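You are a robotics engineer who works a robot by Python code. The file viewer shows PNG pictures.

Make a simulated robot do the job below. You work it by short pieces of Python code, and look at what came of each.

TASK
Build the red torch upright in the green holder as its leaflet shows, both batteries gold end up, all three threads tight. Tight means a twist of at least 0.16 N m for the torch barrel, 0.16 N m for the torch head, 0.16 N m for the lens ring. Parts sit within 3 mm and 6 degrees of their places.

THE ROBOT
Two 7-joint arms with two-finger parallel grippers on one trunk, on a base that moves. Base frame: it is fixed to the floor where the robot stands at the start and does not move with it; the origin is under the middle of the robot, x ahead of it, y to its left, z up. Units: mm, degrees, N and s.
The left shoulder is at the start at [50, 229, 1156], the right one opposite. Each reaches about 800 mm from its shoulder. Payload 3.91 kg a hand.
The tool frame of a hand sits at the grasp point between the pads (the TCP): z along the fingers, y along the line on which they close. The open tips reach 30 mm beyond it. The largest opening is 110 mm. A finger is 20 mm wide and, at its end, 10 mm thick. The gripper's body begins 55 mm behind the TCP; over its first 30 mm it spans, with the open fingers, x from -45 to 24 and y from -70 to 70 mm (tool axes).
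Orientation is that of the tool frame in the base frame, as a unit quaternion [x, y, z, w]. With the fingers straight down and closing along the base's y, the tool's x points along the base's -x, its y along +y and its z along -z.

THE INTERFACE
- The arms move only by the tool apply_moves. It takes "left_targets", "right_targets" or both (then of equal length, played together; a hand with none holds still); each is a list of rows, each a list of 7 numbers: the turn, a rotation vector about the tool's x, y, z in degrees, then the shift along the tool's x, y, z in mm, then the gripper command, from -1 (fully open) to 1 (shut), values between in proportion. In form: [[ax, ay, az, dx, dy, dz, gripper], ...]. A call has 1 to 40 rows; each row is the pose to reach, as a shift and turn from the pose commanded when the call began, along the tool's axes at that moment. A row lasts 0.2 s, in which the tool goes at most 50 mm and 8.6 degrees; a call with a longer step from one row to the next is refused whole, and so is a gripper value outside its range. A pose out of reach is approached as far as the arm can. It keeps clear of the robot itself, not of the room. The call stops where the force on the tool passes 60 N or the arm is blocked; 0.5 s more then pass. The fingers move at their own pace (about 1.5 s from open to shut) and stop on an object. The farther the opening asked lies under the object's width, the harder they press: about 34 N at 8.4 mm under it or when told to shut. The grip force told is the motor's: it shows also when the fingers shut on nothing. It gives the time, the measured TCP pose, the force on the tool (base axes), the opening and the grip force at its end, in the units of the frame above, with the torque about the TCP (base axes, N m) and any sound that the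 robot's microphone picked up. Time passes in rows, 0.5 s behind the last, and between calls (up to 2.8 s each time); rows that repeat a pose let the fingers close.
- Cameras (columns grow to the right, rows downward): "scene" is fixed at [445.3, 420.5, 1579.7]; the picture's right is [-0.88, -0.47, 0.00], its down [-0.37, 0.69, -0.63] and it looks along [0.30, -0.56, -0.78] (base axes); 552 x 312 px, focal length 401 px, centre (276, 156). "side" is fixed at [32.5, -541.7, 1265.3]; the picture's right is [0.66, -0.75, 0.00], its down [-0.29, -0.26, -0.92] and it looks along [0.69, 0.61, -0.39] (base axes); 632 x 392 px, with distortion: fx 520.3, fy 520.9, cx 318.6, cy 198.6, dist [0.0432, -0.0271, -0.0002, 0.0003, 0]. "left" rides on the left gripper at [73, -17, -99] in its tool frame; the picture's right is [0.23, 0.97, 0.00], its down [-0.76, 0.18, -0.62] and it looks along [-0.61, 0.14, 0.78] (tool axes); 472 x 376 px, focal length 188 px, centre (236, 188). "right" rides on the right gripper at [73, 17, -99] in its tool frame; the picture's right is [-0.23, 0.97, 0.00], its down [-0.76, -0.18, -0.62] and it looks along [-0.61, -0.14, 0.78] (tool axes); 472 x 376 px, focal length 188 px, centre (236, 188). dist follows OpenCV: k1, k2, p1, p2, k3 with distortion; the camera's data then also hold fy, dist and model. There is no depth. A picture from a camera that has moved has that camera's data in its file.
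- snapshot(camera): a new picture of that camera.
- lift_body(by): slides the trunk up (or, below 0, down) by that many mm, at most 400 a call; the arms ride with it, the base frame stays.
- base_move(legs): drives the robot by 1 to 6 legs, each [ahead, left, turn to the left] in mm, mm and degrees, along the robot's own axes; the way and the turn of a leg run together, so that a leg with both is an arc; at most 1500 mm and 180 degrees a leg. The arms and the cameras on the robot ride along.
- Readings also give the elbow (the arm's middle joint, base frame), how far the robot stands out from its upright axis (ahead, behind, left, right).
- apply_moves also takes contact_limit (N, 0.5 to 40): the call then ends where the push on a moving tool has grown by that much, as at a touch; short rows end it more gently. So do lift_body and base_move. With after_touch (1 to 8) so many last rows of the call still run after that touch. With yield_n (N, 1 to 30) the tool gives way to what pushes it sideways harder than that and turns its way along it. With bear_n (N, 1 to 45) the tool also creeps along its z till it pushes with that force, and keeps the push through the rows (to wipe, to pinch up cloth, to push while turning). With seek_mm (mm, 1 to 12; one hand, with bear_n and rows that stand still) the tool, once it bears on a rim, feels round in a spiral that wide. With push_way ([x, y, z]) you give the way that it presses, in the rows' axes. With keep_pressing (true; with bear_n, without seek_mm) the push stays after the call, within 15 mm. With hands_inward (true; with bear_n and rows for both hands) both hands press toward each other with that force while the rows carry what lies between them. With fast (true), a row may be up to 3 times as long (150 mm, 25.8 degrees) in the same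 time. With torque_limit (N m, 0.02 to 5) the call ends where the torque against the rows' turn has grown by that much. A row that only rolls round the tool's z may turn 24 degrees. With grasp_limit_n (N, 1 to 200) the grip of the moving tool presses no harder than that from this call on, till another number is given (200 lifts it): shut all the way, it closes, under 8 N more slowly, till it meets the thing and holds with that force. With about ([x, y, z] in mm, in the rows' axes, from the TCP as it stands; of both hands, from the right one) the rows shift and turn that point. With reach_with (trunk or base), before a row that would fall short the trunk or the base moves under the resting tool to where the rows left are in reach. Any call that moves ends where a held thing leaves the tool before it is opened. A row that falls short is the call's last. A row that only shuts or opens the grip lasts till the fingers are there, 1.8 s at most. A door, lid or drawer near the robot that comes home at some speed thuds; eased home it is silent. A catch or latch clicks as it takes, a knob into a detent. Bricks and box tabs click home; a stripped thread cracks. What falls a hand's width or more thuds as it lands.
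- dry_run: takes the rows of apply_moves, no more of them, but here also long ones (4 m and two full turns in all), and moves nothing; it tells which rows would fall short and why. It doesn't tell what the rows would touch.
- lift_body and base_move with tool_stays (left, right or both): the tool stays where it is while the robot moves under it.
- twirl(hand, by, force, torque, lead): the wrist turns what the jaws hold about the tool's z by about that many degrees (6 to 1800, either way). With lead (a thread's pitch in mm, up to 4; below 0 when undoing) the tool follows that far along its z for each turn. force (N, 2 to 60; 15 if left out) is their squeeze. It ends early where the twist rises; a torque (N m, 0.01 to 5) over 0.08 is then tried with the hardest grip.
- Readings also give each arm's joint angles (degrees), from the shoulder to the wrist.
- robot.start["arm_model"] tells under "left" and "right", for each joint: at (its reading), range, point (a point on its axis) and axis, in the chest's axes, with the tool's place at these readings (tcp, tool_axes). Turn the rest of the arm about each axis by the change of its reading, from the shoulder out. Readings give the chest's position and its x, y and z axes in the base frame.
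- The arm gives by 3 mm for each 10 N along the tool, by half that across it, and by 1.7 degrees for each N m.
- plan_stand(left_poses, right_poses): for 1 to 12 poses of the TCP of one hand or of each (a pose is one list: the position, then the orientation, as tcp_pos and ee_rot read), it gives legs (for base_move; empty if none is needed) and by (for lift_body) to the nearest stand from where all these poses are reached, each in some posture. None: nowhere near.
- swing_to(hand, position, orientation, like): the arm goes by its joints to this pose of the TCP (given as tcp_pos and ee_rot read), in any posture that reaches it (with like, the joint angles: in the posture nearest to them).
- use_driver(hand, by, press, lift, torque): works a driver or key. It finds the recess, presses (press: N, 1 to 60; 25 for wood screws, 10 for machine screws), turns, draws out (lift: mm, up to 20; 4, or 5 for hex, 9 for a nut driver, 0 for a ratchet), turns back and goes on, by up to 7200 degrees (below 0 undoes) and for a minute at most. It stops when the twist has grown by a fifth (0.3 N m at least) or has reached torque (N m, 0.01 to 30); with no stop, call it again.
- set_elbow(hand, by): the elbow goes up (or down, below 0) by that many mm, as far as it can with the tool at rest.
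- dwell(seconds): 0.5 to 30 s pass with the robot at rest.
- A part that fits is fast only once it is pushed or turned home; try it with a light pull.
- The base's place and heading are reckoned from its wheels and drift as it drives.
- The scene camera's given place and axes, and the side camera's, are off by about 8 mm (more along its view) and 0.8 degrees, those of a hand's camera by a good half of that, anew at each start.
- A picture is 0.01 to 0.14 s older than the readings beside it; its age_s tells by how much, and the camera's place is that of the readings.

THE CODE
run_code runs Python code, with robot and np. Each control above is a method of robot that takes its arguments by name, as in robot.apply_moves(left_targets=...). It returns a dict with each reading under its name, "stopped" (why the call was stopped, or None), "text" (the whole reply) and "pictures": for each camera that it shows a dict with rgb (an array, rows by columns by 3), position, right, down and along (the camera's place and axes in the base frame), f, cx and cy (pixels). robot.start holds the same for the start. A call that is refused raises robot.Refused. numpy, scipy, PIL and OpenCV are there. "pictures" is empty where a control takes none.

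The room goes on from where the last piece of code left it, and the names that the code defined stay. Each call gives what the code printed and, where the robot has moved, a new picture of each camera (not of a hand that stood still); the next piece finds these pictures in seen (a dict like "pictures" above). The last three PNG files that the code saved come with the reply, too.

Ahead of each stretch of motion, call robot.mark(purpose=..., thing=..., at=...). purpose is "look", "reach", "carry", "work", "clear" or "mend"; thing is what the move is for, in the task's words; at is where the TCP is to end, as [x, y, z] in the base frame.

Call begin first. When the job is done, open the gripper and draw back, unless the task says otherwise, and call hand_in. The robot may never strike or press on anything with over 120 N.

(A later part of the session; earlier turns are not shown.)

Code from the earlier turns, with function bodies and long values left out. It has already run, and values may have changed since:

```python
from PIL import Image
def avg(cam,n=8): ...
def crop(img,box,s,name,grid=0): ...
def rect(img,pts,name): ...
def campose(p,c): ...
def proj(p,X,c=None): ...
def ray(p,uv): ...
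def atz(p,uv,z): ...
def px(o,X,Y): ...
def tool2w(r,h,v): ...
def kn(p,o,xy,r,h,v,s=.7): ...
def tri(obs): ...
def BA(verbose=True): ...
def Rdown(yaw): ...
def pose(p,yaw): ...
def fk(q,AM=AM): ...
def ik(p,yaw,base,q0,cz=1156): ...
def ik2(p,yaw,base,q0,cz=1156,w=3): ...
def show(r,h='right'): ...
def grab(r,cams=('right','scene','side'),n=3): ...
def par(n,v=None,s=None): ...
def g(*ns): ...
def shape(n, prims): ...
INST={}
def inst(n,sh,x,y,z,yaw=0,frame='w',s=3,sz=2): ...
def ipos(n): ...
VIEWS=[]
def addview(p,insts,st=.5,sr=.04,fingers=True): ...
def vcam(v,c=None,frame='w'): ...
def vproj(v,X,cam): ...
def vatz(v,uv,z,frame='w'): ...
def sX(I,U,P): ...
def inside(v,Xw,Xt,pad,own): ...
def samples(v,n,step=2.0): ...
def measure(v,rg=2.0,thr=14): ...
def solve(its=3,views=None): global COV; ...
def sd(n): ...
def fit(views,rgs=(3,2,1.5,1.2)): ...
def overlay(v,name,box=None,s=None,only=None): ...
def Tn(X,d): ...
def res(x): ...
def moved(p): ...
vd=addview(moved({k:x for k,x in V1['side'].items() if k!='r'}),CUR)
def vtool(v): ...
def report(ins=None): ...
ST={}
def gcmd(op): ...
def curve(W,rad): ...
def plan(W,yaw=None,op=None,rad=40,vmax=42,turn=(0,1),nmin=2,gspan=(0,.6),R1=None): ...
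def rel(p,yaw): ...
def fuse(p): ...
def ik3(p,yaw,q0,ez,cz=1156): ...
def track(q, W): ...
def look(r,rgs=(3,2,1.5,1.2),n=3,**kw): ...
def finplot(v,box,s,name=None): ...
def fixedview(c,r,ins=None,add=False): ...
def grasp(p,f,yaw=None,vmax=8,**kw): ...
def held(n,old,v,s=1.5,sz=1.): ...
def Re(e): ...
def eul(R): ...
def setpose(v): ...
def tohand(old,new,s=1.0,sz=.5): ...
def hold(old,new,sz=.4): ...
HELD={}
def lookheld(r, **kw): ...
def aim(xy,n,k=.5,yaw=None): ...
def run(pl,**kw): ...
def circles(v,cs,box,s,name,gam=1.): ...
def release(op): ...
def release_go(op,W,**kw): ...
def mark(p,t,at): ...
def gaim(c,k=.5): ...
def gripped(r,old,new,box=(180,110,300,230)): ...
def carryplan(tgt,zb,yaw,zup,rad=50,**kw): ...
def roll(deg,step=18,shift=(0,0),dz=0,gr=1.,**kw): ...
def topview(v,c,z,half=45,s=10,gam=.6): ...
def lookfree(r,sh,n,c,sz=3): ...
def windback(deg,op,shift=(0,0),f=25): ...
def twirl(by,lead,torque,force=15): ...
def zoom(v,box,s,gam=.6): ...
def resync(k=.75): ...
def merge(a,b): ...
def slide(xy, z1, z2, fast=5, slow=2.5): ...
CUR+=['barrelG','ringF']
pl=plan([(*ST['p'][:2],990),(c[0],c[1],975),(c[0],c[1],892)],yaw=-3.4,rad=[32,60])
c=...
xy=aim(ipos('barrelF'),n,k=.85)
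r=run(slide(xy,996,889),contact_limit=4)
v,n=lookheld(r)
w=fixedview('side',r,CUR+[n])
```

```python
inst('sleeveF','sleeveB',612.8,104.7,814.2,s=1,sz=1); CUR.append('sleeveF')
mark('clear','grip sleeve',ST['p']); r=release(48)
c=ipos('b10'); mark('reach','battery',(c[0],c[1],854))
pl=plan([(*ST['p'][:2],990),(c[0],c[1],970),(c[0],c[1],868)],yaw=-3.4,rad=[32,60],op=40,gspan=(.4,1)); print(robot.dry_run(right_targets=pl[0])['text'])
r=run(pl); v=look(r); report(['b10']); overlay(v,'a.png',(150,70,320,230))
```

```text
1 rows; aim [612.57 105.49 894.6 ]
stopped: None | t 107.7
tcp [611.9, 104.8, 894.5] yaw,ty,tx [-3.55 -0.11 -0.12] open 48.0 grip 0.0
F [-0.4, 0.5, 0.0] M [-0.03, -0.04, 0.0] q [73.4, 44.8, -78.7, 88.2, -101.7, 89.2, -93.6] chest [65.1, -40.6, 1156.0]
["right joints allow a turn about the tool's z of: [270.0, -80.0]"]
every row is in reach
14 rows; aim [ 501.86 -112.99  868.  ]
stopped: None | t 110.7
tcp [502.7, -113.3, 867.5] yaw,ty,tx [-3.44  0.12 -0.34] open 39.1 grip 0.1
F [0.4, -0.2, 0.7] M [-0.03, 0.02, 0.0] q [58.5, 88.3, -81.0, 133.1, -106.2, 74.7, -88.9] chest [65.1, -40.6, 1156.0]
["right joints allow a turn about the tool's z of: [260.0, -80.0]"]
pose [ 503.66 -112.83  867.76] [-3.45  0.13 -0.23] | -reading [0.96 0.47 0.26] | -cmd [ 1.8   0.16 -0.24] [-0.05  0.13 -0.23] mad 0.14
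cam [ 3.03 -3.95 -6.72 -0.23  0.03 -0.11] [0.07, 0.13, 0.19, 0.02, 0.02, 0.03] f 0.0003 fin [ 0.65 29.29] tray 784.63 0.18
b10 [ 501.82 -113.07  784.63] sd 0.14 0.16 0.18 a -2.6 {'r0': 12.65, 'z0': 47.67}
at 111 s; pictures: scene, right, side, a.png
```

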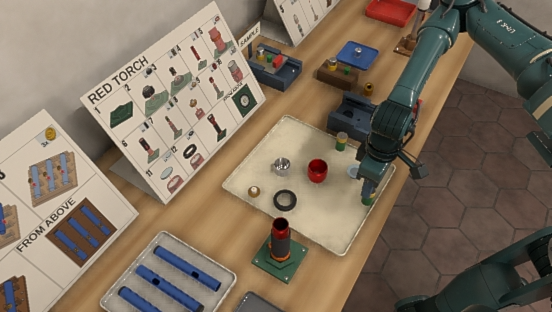

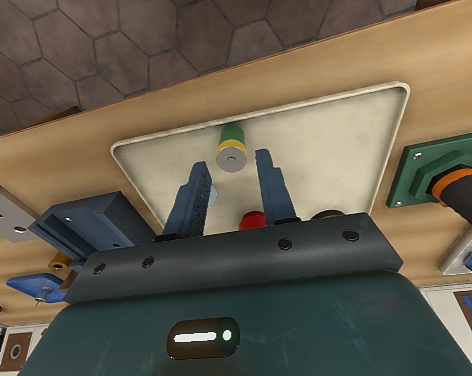

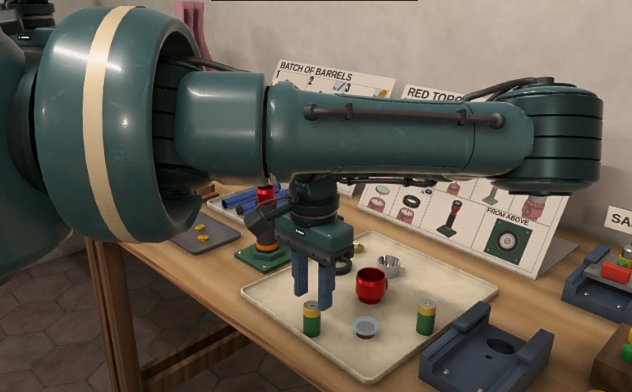

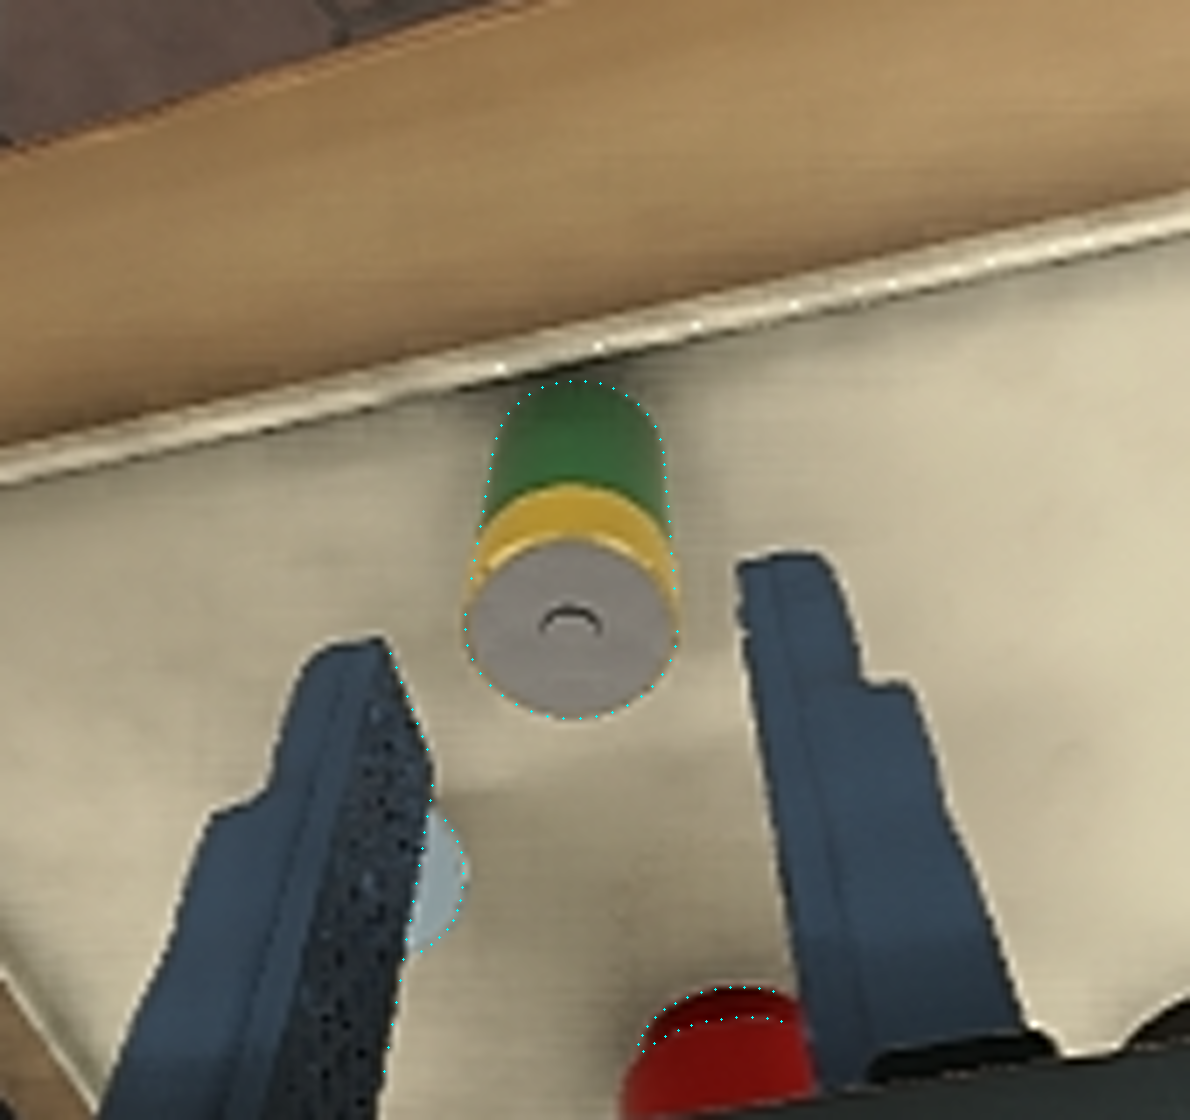

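```python
r=grasp((*gaim(ipos('b10'),.6),853),22,vmax=10)
v=gripped(r,'b10','b11',(170,90,300,230))
if 23<r['right_opening']<27:
    c=ipos('barrelF'); mark('carry','battery',(c[0],c[1],954))
    r=run(carryplan(c+[-.2,.7,0],927,-3.4,(1020,1025),rad=[95,28]))
    v,n=lookheld(r); report(['barrelF']); overlay(v,'b.png',(170,70,300,230))
```

```text
3 rows; aim [ 500.74 -113.16  853.  ]
stopped: None | t 112.5
tcp [499.9, -113.4, 852.7] yaw,ty,tx [-3.55  0.23 -0.11] open 24.7 grip 19.8
F [-0.7, -0.4, 0.4] M [0.05, 0.04, 0.01] q [56.6, 87.3, -82.4, 132.5, -108.9, 72.6, -87.8] chest [65.1, -40.6, 1156.0]
["right joints allow a turn about the tool's z of: [260.0, -80.0]"]
pose [ 500.36 -113.23  852.41] [-3.46  0.23 -0.22] | -reading [ 0.46  0.17 -0.29] | -cmd [-0.38 -0.07 -0.59] [-0.06  0.23 -0.22] mad 0.14
cam [ 3.05 -3.94 -6.72 -0.23  0.03 -0.1 ] [0.07, 0.13, 0.19, 0.02, 0.02, 0.03] f 0.0003 fin [ 0.65 29.3 ] tray 784.61 0.18
b11 [ 501.84 -113.3   784.61] sd 0.33 0.34 0.18 a -2.6 {'r0': 12.65, 'z0': 47.67}
held [-1.73  0.29 67.79] 0.9
dry: every row is in reach
14 rows; aim [611.14 105.57 994.79]
stopped: None | t 115.6
tcp [611.2, 107.7, 994.1] yaw,ty,tx [-3.44  0.12 -0.11] open 24.7 grip 19.8
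F [-0.2, -0.6, -0.8] M [0.01, 0.02, 0.03] q [81.0, 44.3, -71.7, 89.4, -96.6, 101.9, -92.6] chest [65.1, -40.6, 1156.3]
["right joints allow a turn about the tool's z of: [260.0, -80.0]"]
pose [611.02 106.61 994.68] [-3.45  0.11 -0.13] | -reading [-0.18 -1.09  0.58] | -cmd [-0.11  1.05 -0.12] [-0.05  0.11 -0.13] mad 0.18
free z, in tool [-1.530e+00  4.000e-02  6.794e+01]
pose [611.02 106.61 994.68] [-3.45  0.11 -0.13] | -reading [-0.18 -1.09  0.58] | -cmd [-0.11  1.05 -0.11] [-0.05  0.11 -0.13] mad 0.19
b11h1 [612.36 106.43 926.89] a -2.6 in tool [-1.470e+00  6.000e-02  6.779e+01]
cam [ 3.05 -3.94 -6.73 -0.23  0.03 -0.1 ] [0.07, 0.13, 0.19, 0.02, 0.02, 0.03] f 0.0002 fin [ 0.65 29.29] tray 784.6 0.18
barrelF [613.11 104.85 805.9 ] sd 0.15 0.12 0.21 a -3.6 {'r0': 15.8, 'z0': 108.45, 'h0': 13.5, 'r1': 15.75, 'z1': 116.01}
at 116 s; pictures: scene, right, side, a.png, b.png
```

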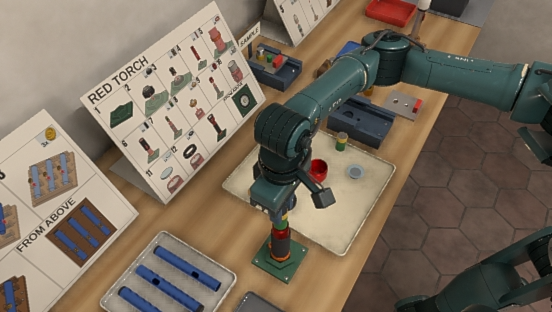

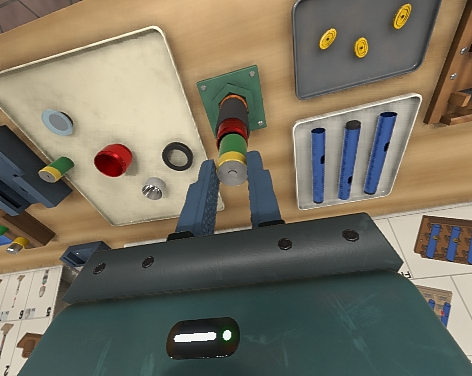

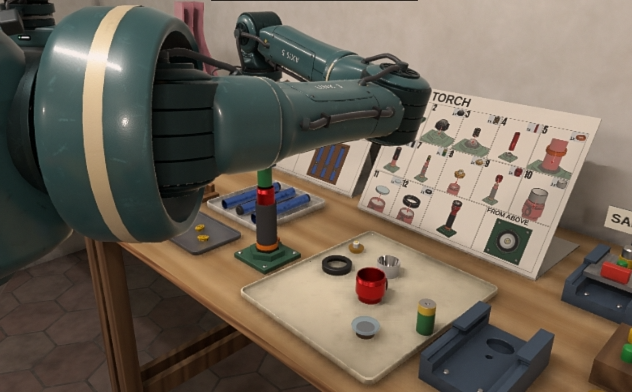

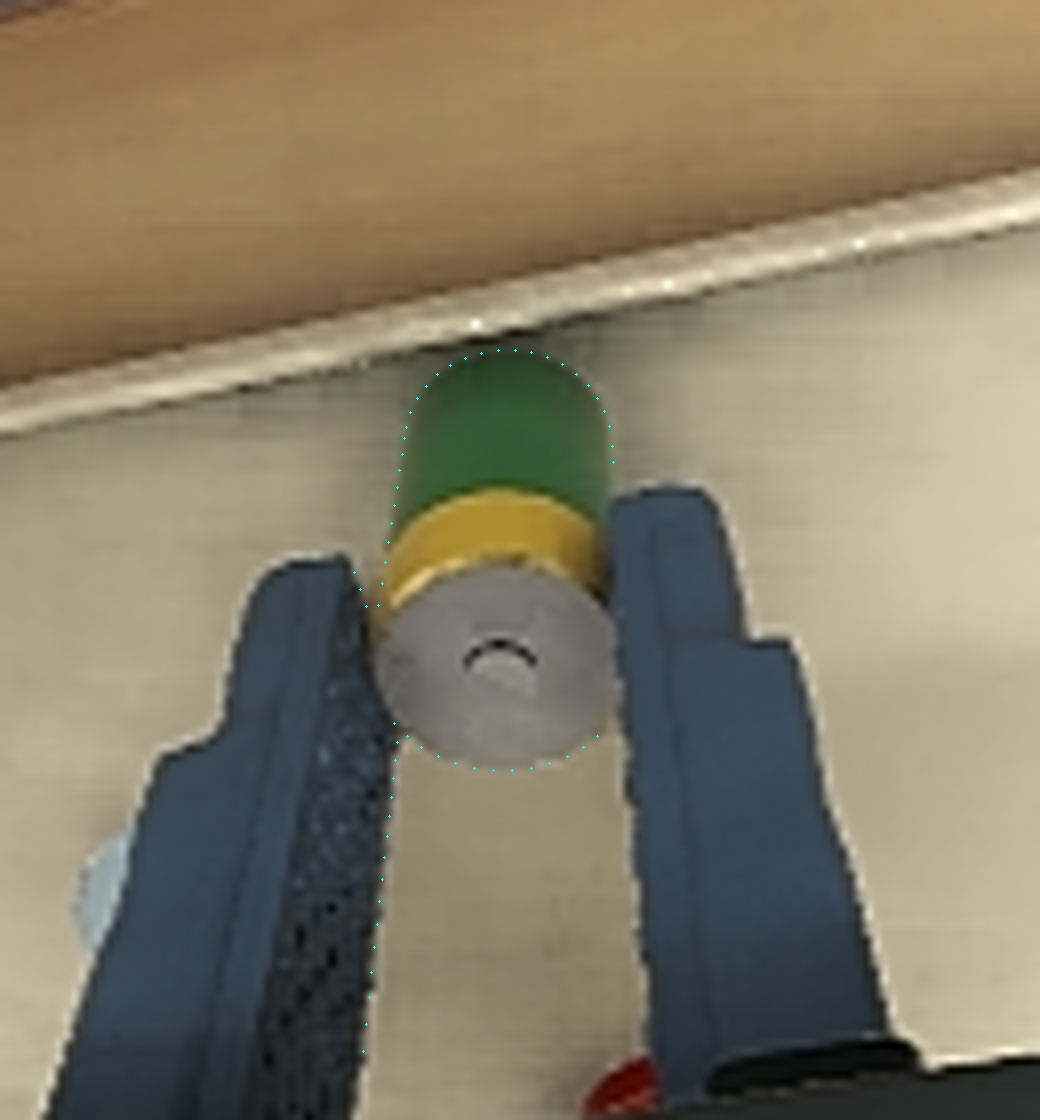

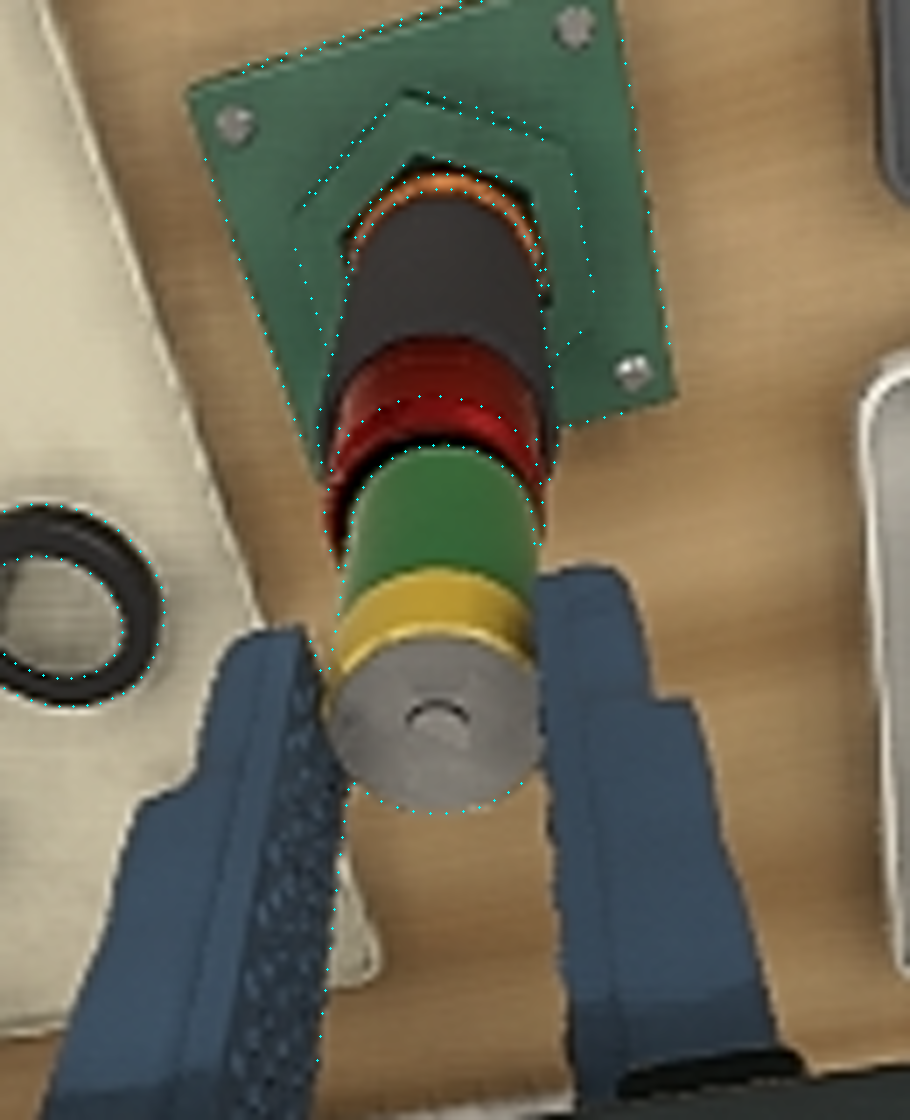

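```python
MEAN=np.array([.2,-.45])
def aim2(tgt,n,k=.55): return aim(tgt,n,k)-(1-k)*MEAN
xy=aim2(ipos('barrelF'),n)
r=run(slide(xy,985,954),contact_limit=3.5)
v,n=lookheld(r); overlay(v,'a.png',(170,70,300,230))
```

```text
11 rows; aim [611.68 104.59 954.  ]
stopped: None | t 118.3
tcp [612.2, 103.3, 955.3] yaw,ty,tx [-3.44  0.12 -0.11] open 24.7 grip 19.3
F [0.3, 0.5, 0.0] M [-0.02, 0.01, -0.02] q [78.2, 45.5, -74.9, 89.9, -98.2, 96.6, -93.0] chest [65.1, -40.6, 1156.3]
["right joints allow a turn about the tool's z of: [270.0, -80.0]"]
pose [612.17 103.73 955.3 ] [-3.47  0.12 -0.13] | -reading [-0.03  0.43 -0.  ] | -cmd [ 0.49 -0.86  1.3 ] [-0.07  0.12 -0.13] mad 0.16
free z, in tool [-1.94 -0.5  67.7 ]
pose [612.17 103.73 955.3 ] [-3.47  0.12 -0.13] | -reading [-0.03  0.43 -0.  ] | -cmd [ 0.49 -0.86  1.3 ] [-0.07  0.12 -0.13] mad 0.16
b11h2 [614.02 102.91 887.5 ] a -2.6 in tool [-2.02 -0.54 67.79]
at 118 s; pictures: scene, right, side, a.png
```

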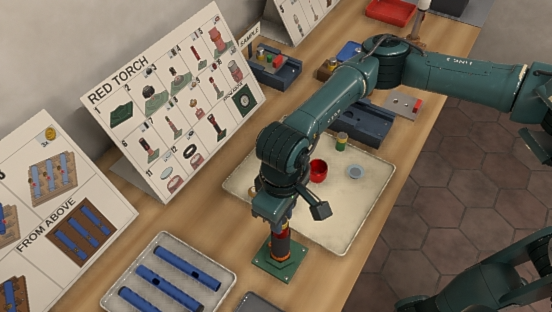

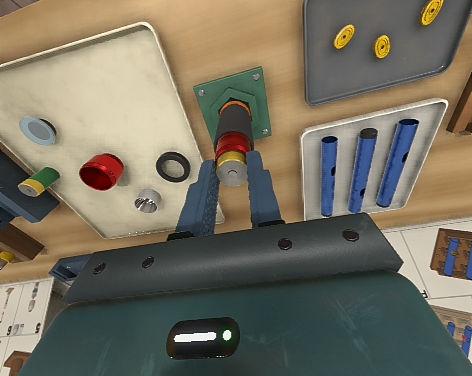

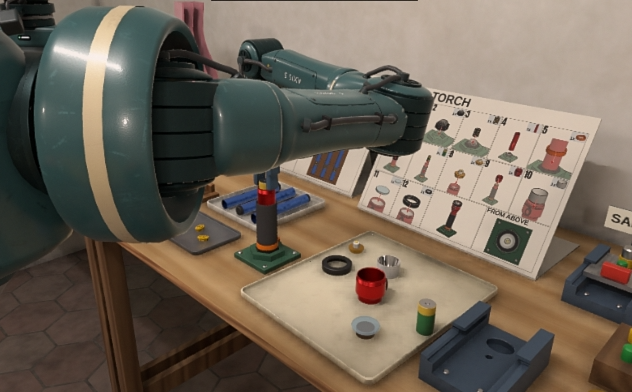

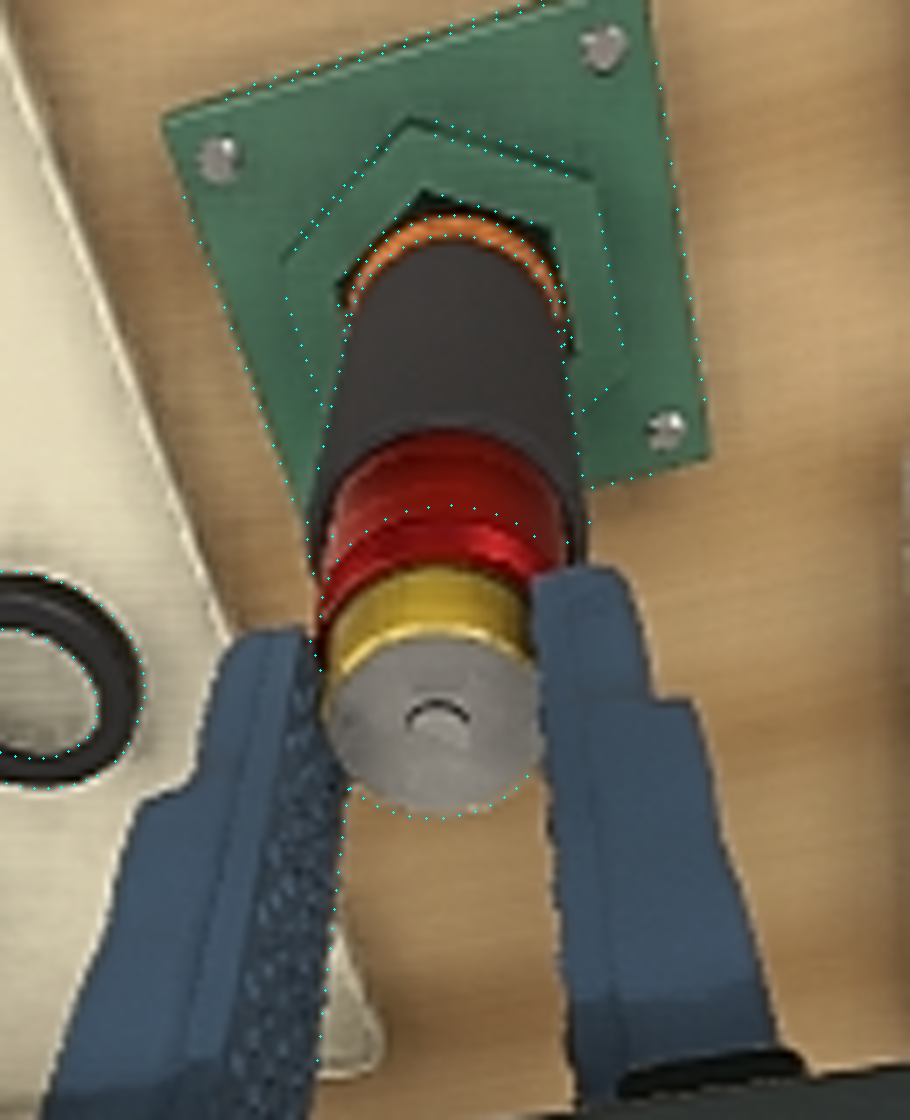

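```python
mark('clear','battery',ST['p']); r=release(39)
v=look(r); overlay(v,'b.png',(170,70,300,230))
c=ipos('b20'); mark('reach','battery',(c[0],c[1],853))
pl=plan([(*ST['p'][:2],985),(c[0],c[1],960),(c[0],c[1],868)],yaw=-3.4,rad=[25,60])
d=robot.dry_run(right_targets=pl[0]+[rel((c[0],c[1],853),-3.4),rel((c[0],c[1],1000),-3.4),rel((613,105,1020),-3.4),rel((613,105,954),-3.4)])['text']; print(d)
if 'every row' in d:
    r=run(pl); v=look(r); report(['b20']); overlay(v,'a.png',(150,70,320,230))
```

```text
1 rows; aim [611.68 104.59 954.  ]
stopped: None | t 118.9
tcp [612.3, 103.3, 955.1] yaw,ty,tx [-3.44  0.12 -0.11] open 39.0 grip 0.1
F [-0.1, 1.0, 0.9] M [-0.02, 0.02, 0.02] q [78.1, 45.5, -74.9, 89.9, -98.2, 96.6, -93.0] chest [65.1, -40.6, 1156.3]
["right joints allow a turn about the tool's z of: [270.0, -80.0]"]
pose [612.21 103.62 955.1 ] [-3.48  0.11 -0.12] | -reading [-0.09  0.32 -0.  ] | -cmd [ 0.53 -0.97  1.1 ] [-0.08  0.11 -0.12] mad 0.16
every row is in reach
15 rows; aim [ 621.16 -232.41  868.  ]
stopped: None | t 122.2
tcp [621.5, -231.3, 871.4] yaw,ty,tx [-3.44  0.12 -0.23] open 39.0 grip 0.1
F [-1.1, -0.5, 0.5] M [0.01, -0.02, -0.01] q [63.6, 100.0, -85.5, 109.4, -92.9, 68.3, -125.7] chest [65.1, -40.6, 1156.4]
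["right joints allow a turn about the tool's z of: [290.0, -40.0]"]
pose [ 620.84 -231.68  871.01] [-3.46  0.22 -0.14] | -reading [-0.66 -0.38 -0.39] | -cmd [-0.32  0.72  3.01] [-0.06  0.22 -0.14] mad 0.21
cam [ 3.04 -3.94 -6.71 -0.23  0.03 -0.1 ] [0.06, 0.13, 0.19, 0.02, 0.02, 0.03] f 0.0003 fin [ 0.65 29.3 ] tray 784.62 0.18
b20 [ 621.18 -232.31  784.62] sd 0.17 0.17 0.18 a 0.2 {'r0': 12.62, 'z0': 47.8}
at 122 s; pictures: scene, right, side, b.png, a.png
```

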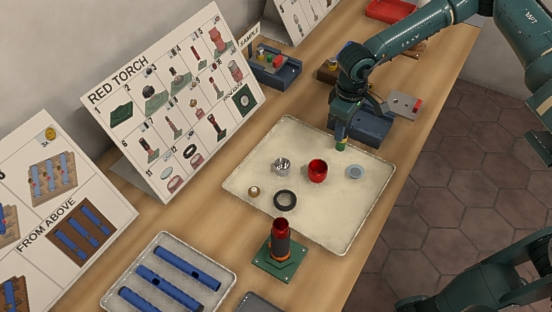

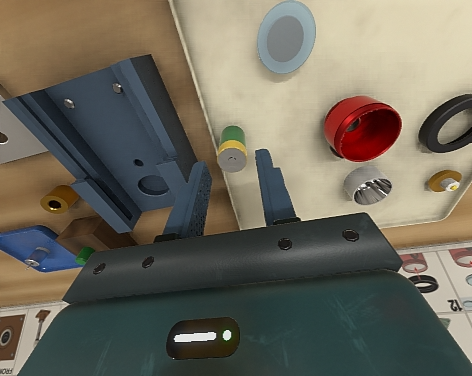

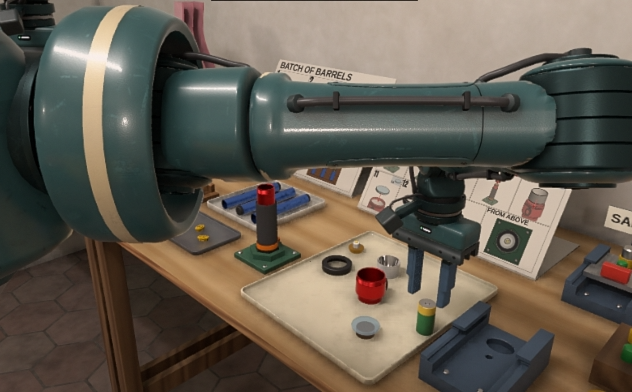

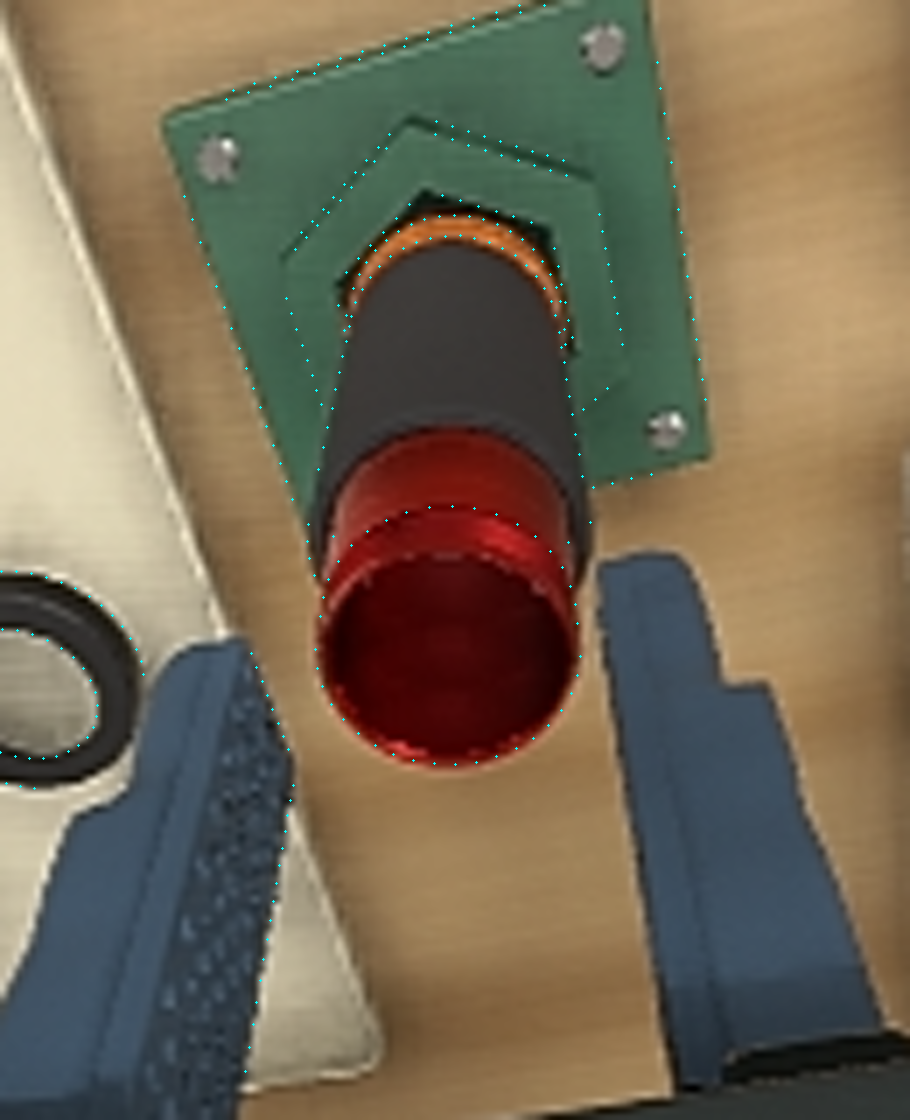

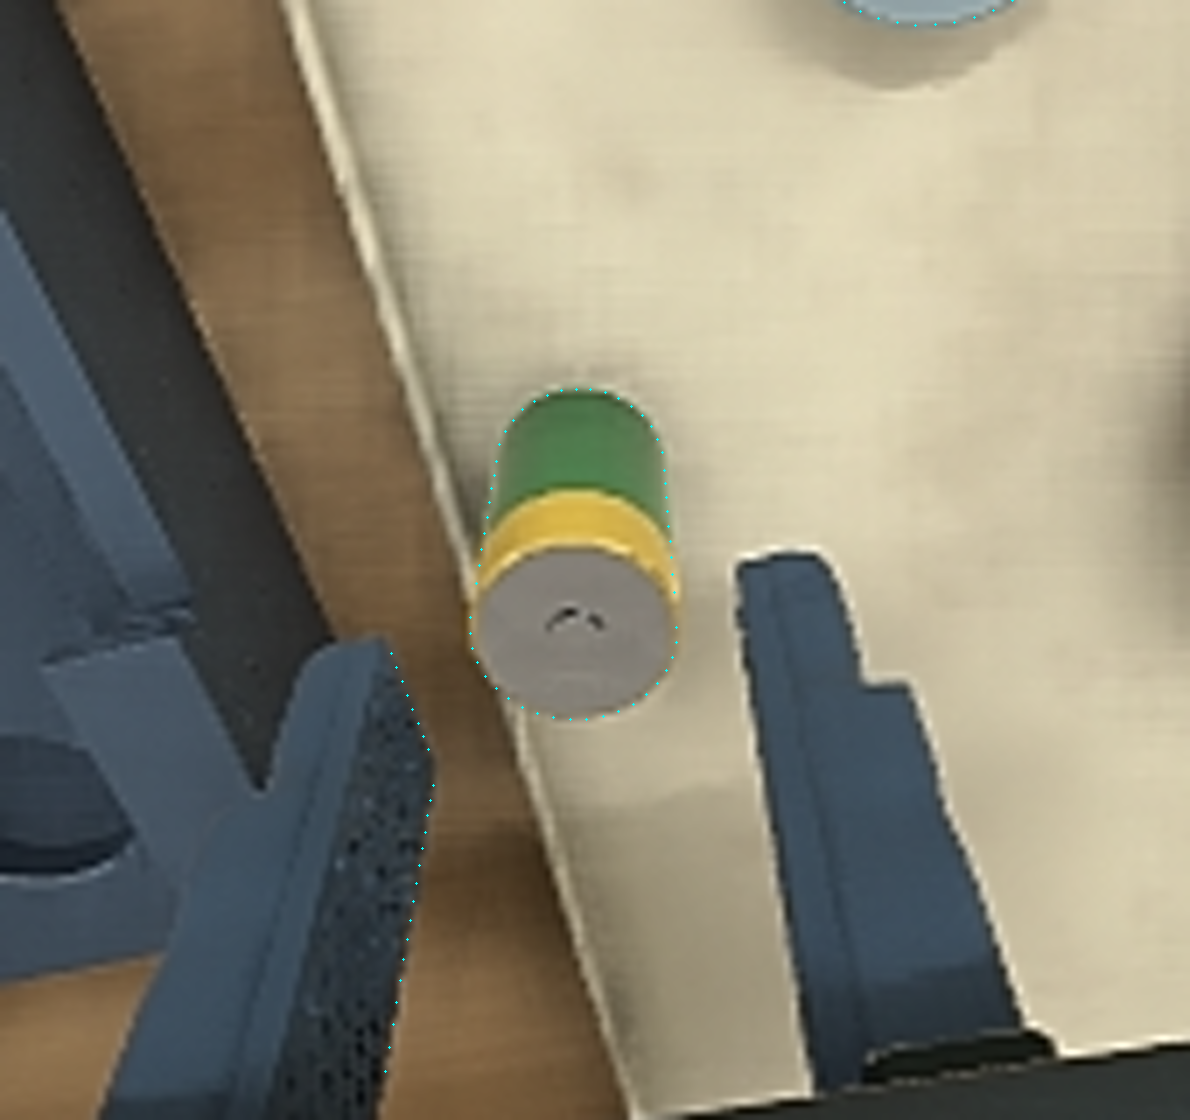

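```python
ST['p']=ST['p']+[0,0,1.]
r=grasp((*gaim(ipos('b20'),.3),853),22,vmax=10)
v=gripped(r,'b20','b21',(170,90,300,230))
if 23<r['right_opening']<27 and HELD['c'][2]<72.5:
    c=ipos('barrelF'); mark('carry','battery',(c[0],c[1],954))
    r=run(carryplan(c-[*MEAN,0],927,-3.4,(1000,1028),rad=[110,28]))
    v,n=lookheld(r); report(['barrelF']); overlay(v,'b.png',(170,70,300,230))
```

```text
3 rows; aim [ 621.28 -232.53  853.  ]
stopped: None | t 124.1
tcp [622.5, -233.2, 853.3] yaw,ty,tx [-3.55  0.12 -0.11] open 24.9 grip 19.8
F [-0.2, -1.1, -0.4] M [0.0, -0.01, 0.0] q [62.0, 98.8, -87.0, 108.3, -93.9, 65.5, -125.3] chest [65.1, -40.6, 1156.4]
["right joints allow a turn about the tool's z of: [290.0, -40.0]"]
pose [ 621.08 -232.38  853.67] [-3.48  0.15 -0.11] | -reading [-1.42  0.82  0.37] | -cmd [-0.2   0.15  0.67] [-0.08  0.15 -0.11] mad 0.22
cam [ 3.01 -3.93 -6.74 -0.23  0.04 -0.11] [0.06, 0.13, 0.19, 0.02, 0.02, 0.02] f 0.0003 fin [ 0.65 29.29] tray 784.59 0.18
b21 [ 621.11 -232.25  784.59] sd 0.22 0.22 0.18 a 0.2 {'r0': 12.63, 'z0': 47.79}
held [-0.19  0.27 69.08] 3.7
dry: every row is in reach
16 rows; aim [612.68 105.25 996.08]
stopped: None | t 127.8
tcp [613.0, 105.9, 995.9] yaw,ty,tx [-3.55  0.12 -0.11] open 24.9 grip 20.6
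F [0.3, -0.5, -0.5] M [0.02, 0.01, -0.03] q [83.1, 45.0, -74.6, 89.5, -94.9, 100.5, -92.5] chest [65.1, -40.6, 1156.0]
["right joints allow a turn about the tool's z of: [260.0, -80.0]"]
pose [611.96 105.14 996.08] [-3.54  0.15 -0.15] | -reading [-1.04 -0.76  0.18] | -cmd [-0.73 -0.11 -0.01] [-0.14  0.15 -0.15] mad 0.18
free z, in tool [ 0.23  0.58 68.76]
pose [611.96 105.14 996.06] [-3.55  0.15 -0.15] | -reading [-1.04 -0.76  0.16] | -cmd [-0.73 -0.11 -0.02] [-0.15  0.15 -0.15] mad 0.18
b21h1 [611.7 105.5 927. ] a 0.0 in tool [ 0.11  0.53 69.06]
cam [ 3.02 -3.95 -6.71 -0.23  0.04 -0.11] [0.06, 0.13, 0.19, 0.02, 0.02, 0.02] f 0.0002 fin [ 0.65 29.3 ] tray 784.56 0.18
barrelF [613.11 104.83 806.02] sd 0.14 0.11 0.21 a -3.4 {'r0': 15.81, 'z0': 108.46, 'h0': 13.5, 'r1': 15.72, 'z1': 116.07}
at 128 s; pictures: scene, right, side, a.png, b.png
```

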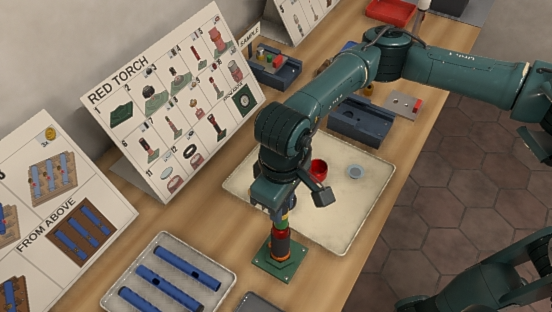

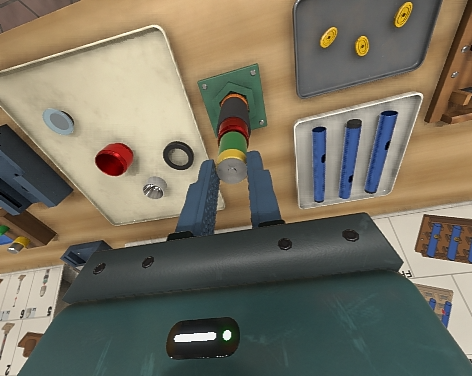

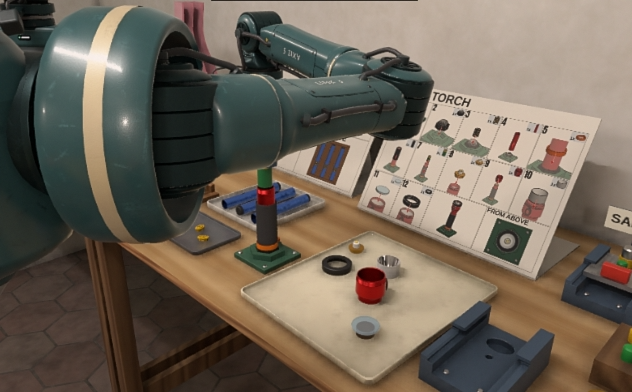

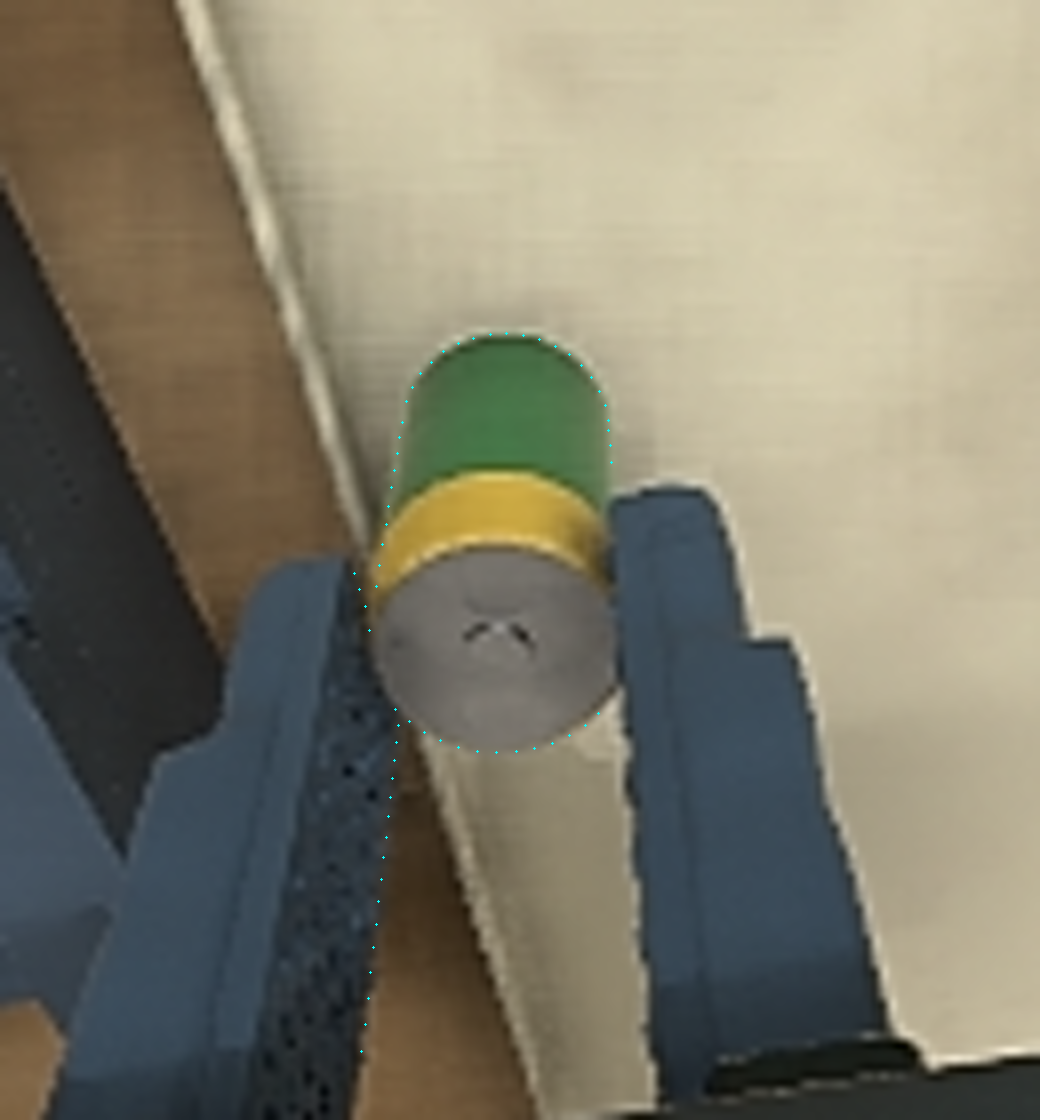

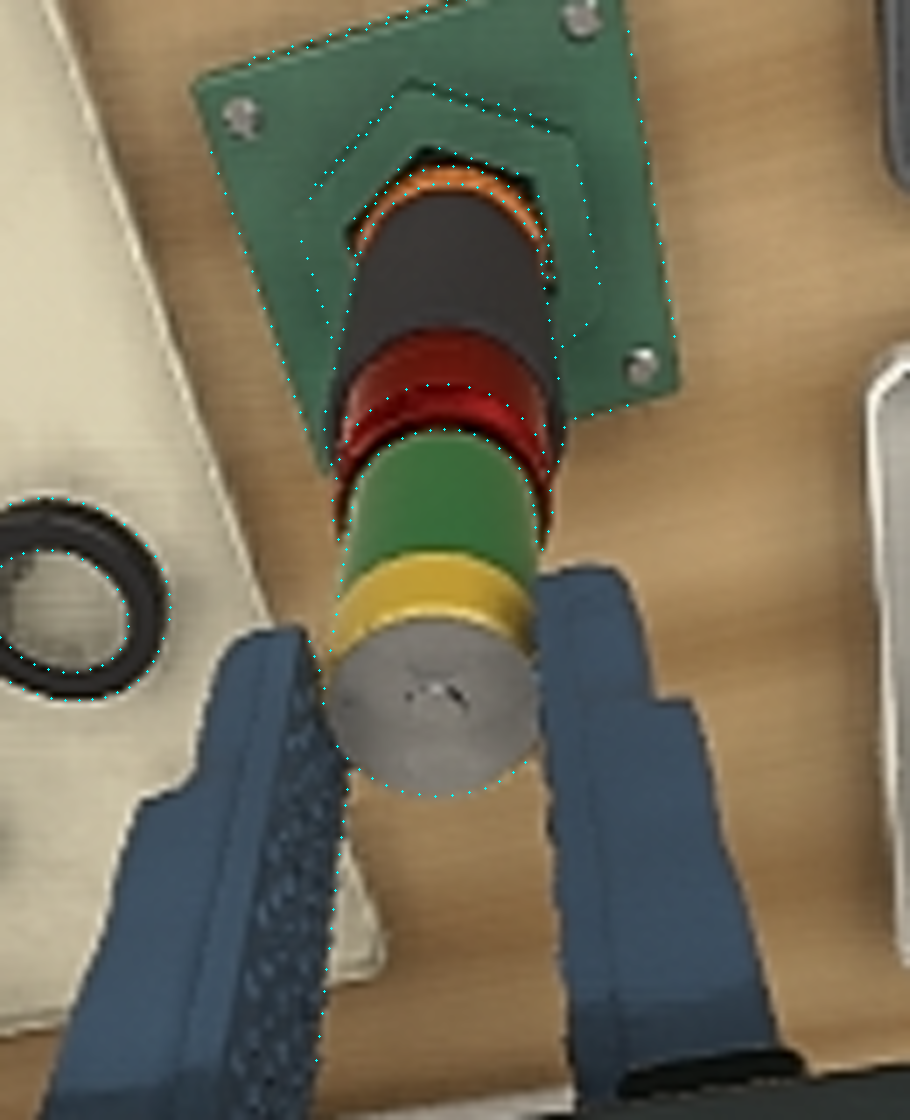

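```python
xy=aim2(ipos('barrelF'),n)+[0,.15]
r=run(slide(xy,986,954),contact_limit=3.5)
if not r['stopped']:
    mark('clear','battery',ST['p']); r=release(33)
    v=look(r); c=ipos('barrelF'); circles(v,[(c[0],c[1],z,12.6) for z in (908,912,916)],(200,125,270,195),14,'a.png',.7)
else:
    v,n=lookheld(r); overlay(v,'a.png',(170,70,300,230))
ws=[w for w in VIEWS if 'barrel1' in w['insts'] or 'ring1' in w['insts']]+[vd]
ims=[]
for w in ws:
    u=vproj(w,ipos('lamp0')+[0,0,8],vcam(w)).astype(int); ims.append(zoom(w,(u[0]-25,u[1]-25,u[0]+25,u[1]+25),10,.8))
Image.fromarray(np.hstack(ims)).save('b.png'); report(['lamp0'])
```

```text
12 rows; aim [613.59 104.8  954.  ]
stopped: None | t 130.6
tcp [614.5, 103.9, 954.2] yaw,ty,tx [-3.55  0.12 -0.11] open 24.9 grip 19.7
F [-0.9, -0.2, 0.7] M [0.0, 0.01, 0.01] q [79.0, 45.5, -76.2, 89.6, -97.6, 95.9, -93.1] chest [65.1, -40.6, 1156.1]
["right joints allow a turn about the tool's z of: [270.0, -80.0]"]
1 rows; aim [613.59 104.8  954.  ]
stopped: None | t 131.1
tcp [614.4, 103.8, 954.1] yaw,ty,tx [-3.55  0.12 -0.11] open 32.6 grip 0.0
F [0.5, -0.8, 0.2] M [0.03, 0.0, -0.04] q [79.0, 45.5, -76.2, 89.6, -97.6, 95.9, -93.1] chest [65.0, -40.6, 1156.1]
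["right joints allow a turn about the tool's z of: [270.0, -80.0]"]
pose [613.22 103.75 953.99] [-3.5   0.12 -0.17] | -reading [-1.18 -0.05 -0.11] | -cmd [-0.37 -1.05 -0.01] [-0.1   0.12 -0.17] mad 0.16
cam [ 3.03 -3.95 -6.69 -0.23  0.03 -0.1 ] [0.06, 0.13, 0.19, 0.02, 0.02, 0.02] f 0.0 fin [ 0.66 29.32] tray 784.57 0.18
lamp0 [744.6   -4.33 784.57] sd 0.15 0.12 0.18 a 0.1 {'r0': 13.91, 'z0': 8.2, 'r1': 6.89, 'z1': 14.87}
at 131 s; pictures: scene, right, side, a.png, b.png
```

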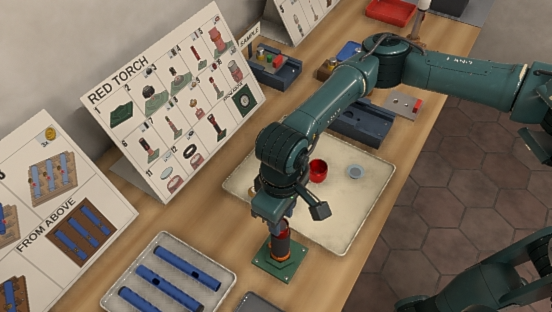

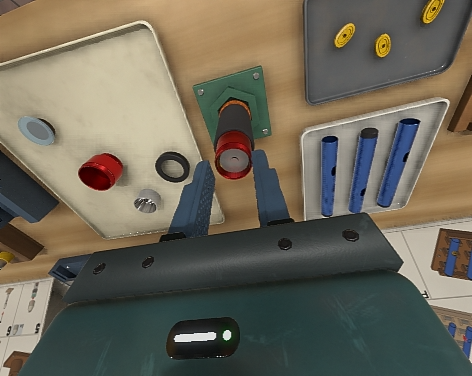

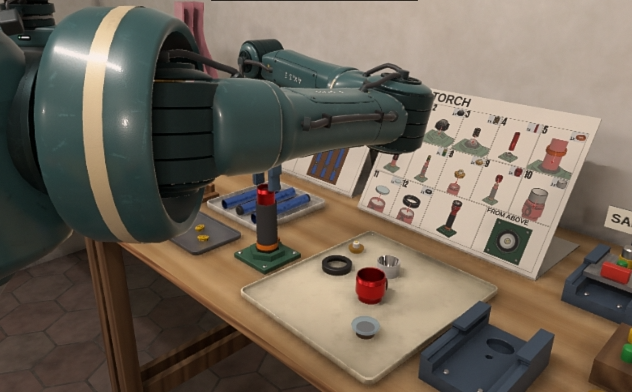

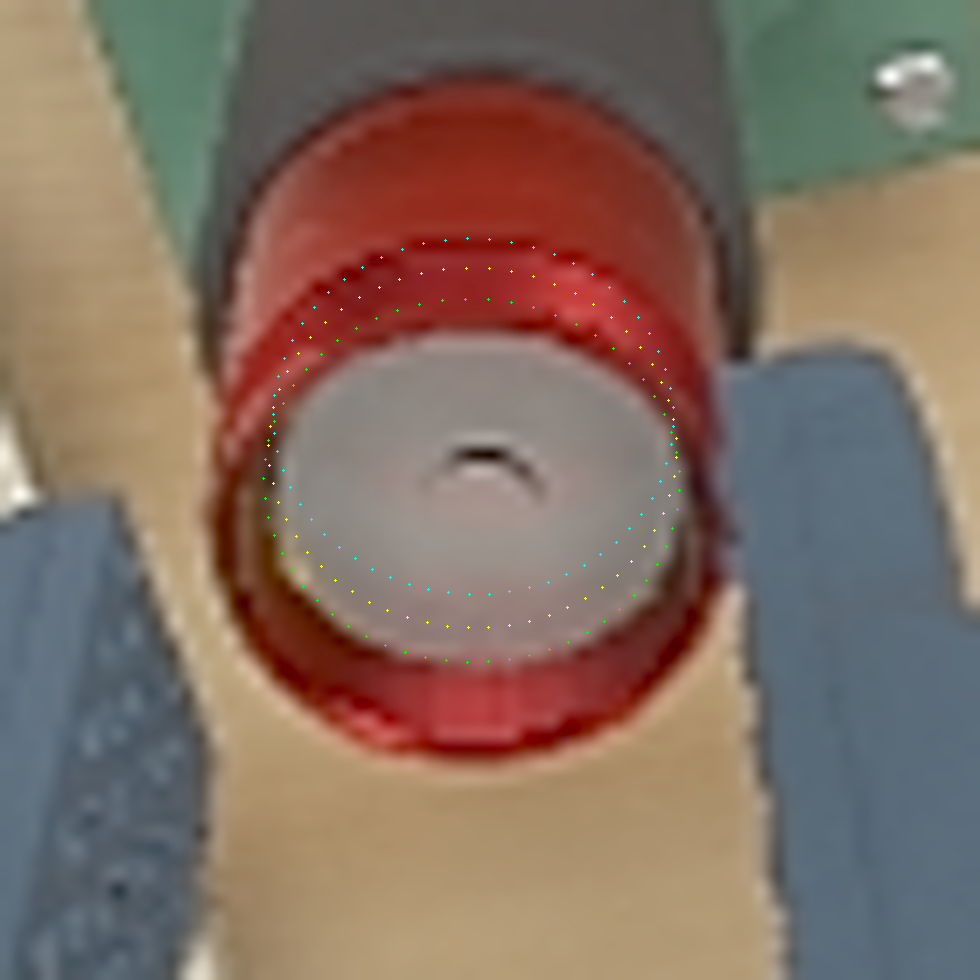

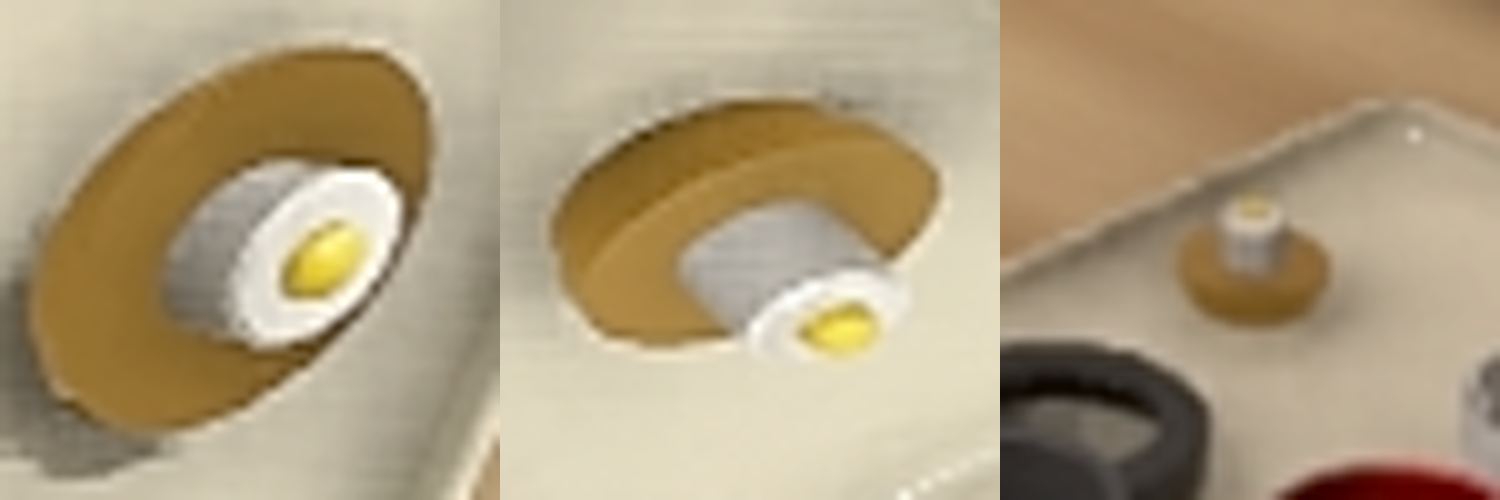

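```python
shape('lampB',[(0,12.3,4,0),(0,14.8,7,0),(0,6.2,18,0)]); INST['lamp0']['sh']='lampB'; fit(VIEWS,(1.5,1.2))
c=ipos('lamp0'); mark('reach','lamp module',(c[0],c[1],824))
pl=plan([(*ST['p'][:2],985),(c[0],c[1],965),(c[0],c[1],838)],yaw=-3.4,rad=[25,65]); print(robot.dry_run(right_targets=pl[0])['text'])
r=run(pl); v=look(r); report(['lamp0']); overlay(v,'a.png',(180,100,290,200)); Image.fromarray(zoom(v,(200,115,270,185),14,.8)).save('b.png')
```

```text
every row is in reach
10 rows; aim [743.89  -4.08 838.  ]
stopped: None | t 133.4
tcp [743.2, -4.4, 837.1] yaw,ty,tx [-3.32  0.23 -0.11] open 32.6 grip 0.0
F [-0.7, 1.2, 1.3] M [-0.02, 0.03, -0.02] q [68.1, 51.3, -77.3, 64.3, -100.1, 80.4, -123.6] chest [65.1, -40.5, 1156.0]
["right joints allow a turn about the tool's z of: [300.0, -40.0]"]
pose [742.46  -4.8  837.64] [-3.4   0.25 -0.11] | -reading [-0.74 -0.4   0.54] | -cmd [-1.43 -0.72 -0.36] [-0.    0.25 -0.11] mad 0.23
cam [ 2.95 -3.95 -6.56 -0.22  0.07 -0.09] [0.06, 0.13, 0.19, 0.02, 0.02, 0.02] f -0.0005 fin [ 0.66 29.41] tray 784.31 0.18
lamp0 [743.88  -4.08 784.31] sd 0.15 0.11 0.18 a 1.0 {'r0': 12.7, 'z0': 3.53, 'r1': 14.75, 'z1': 8.16, 'r2': 6.44, 'z2': 16.72}
at 133 s; pictures: scene, right, side, a.png, b.png
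```

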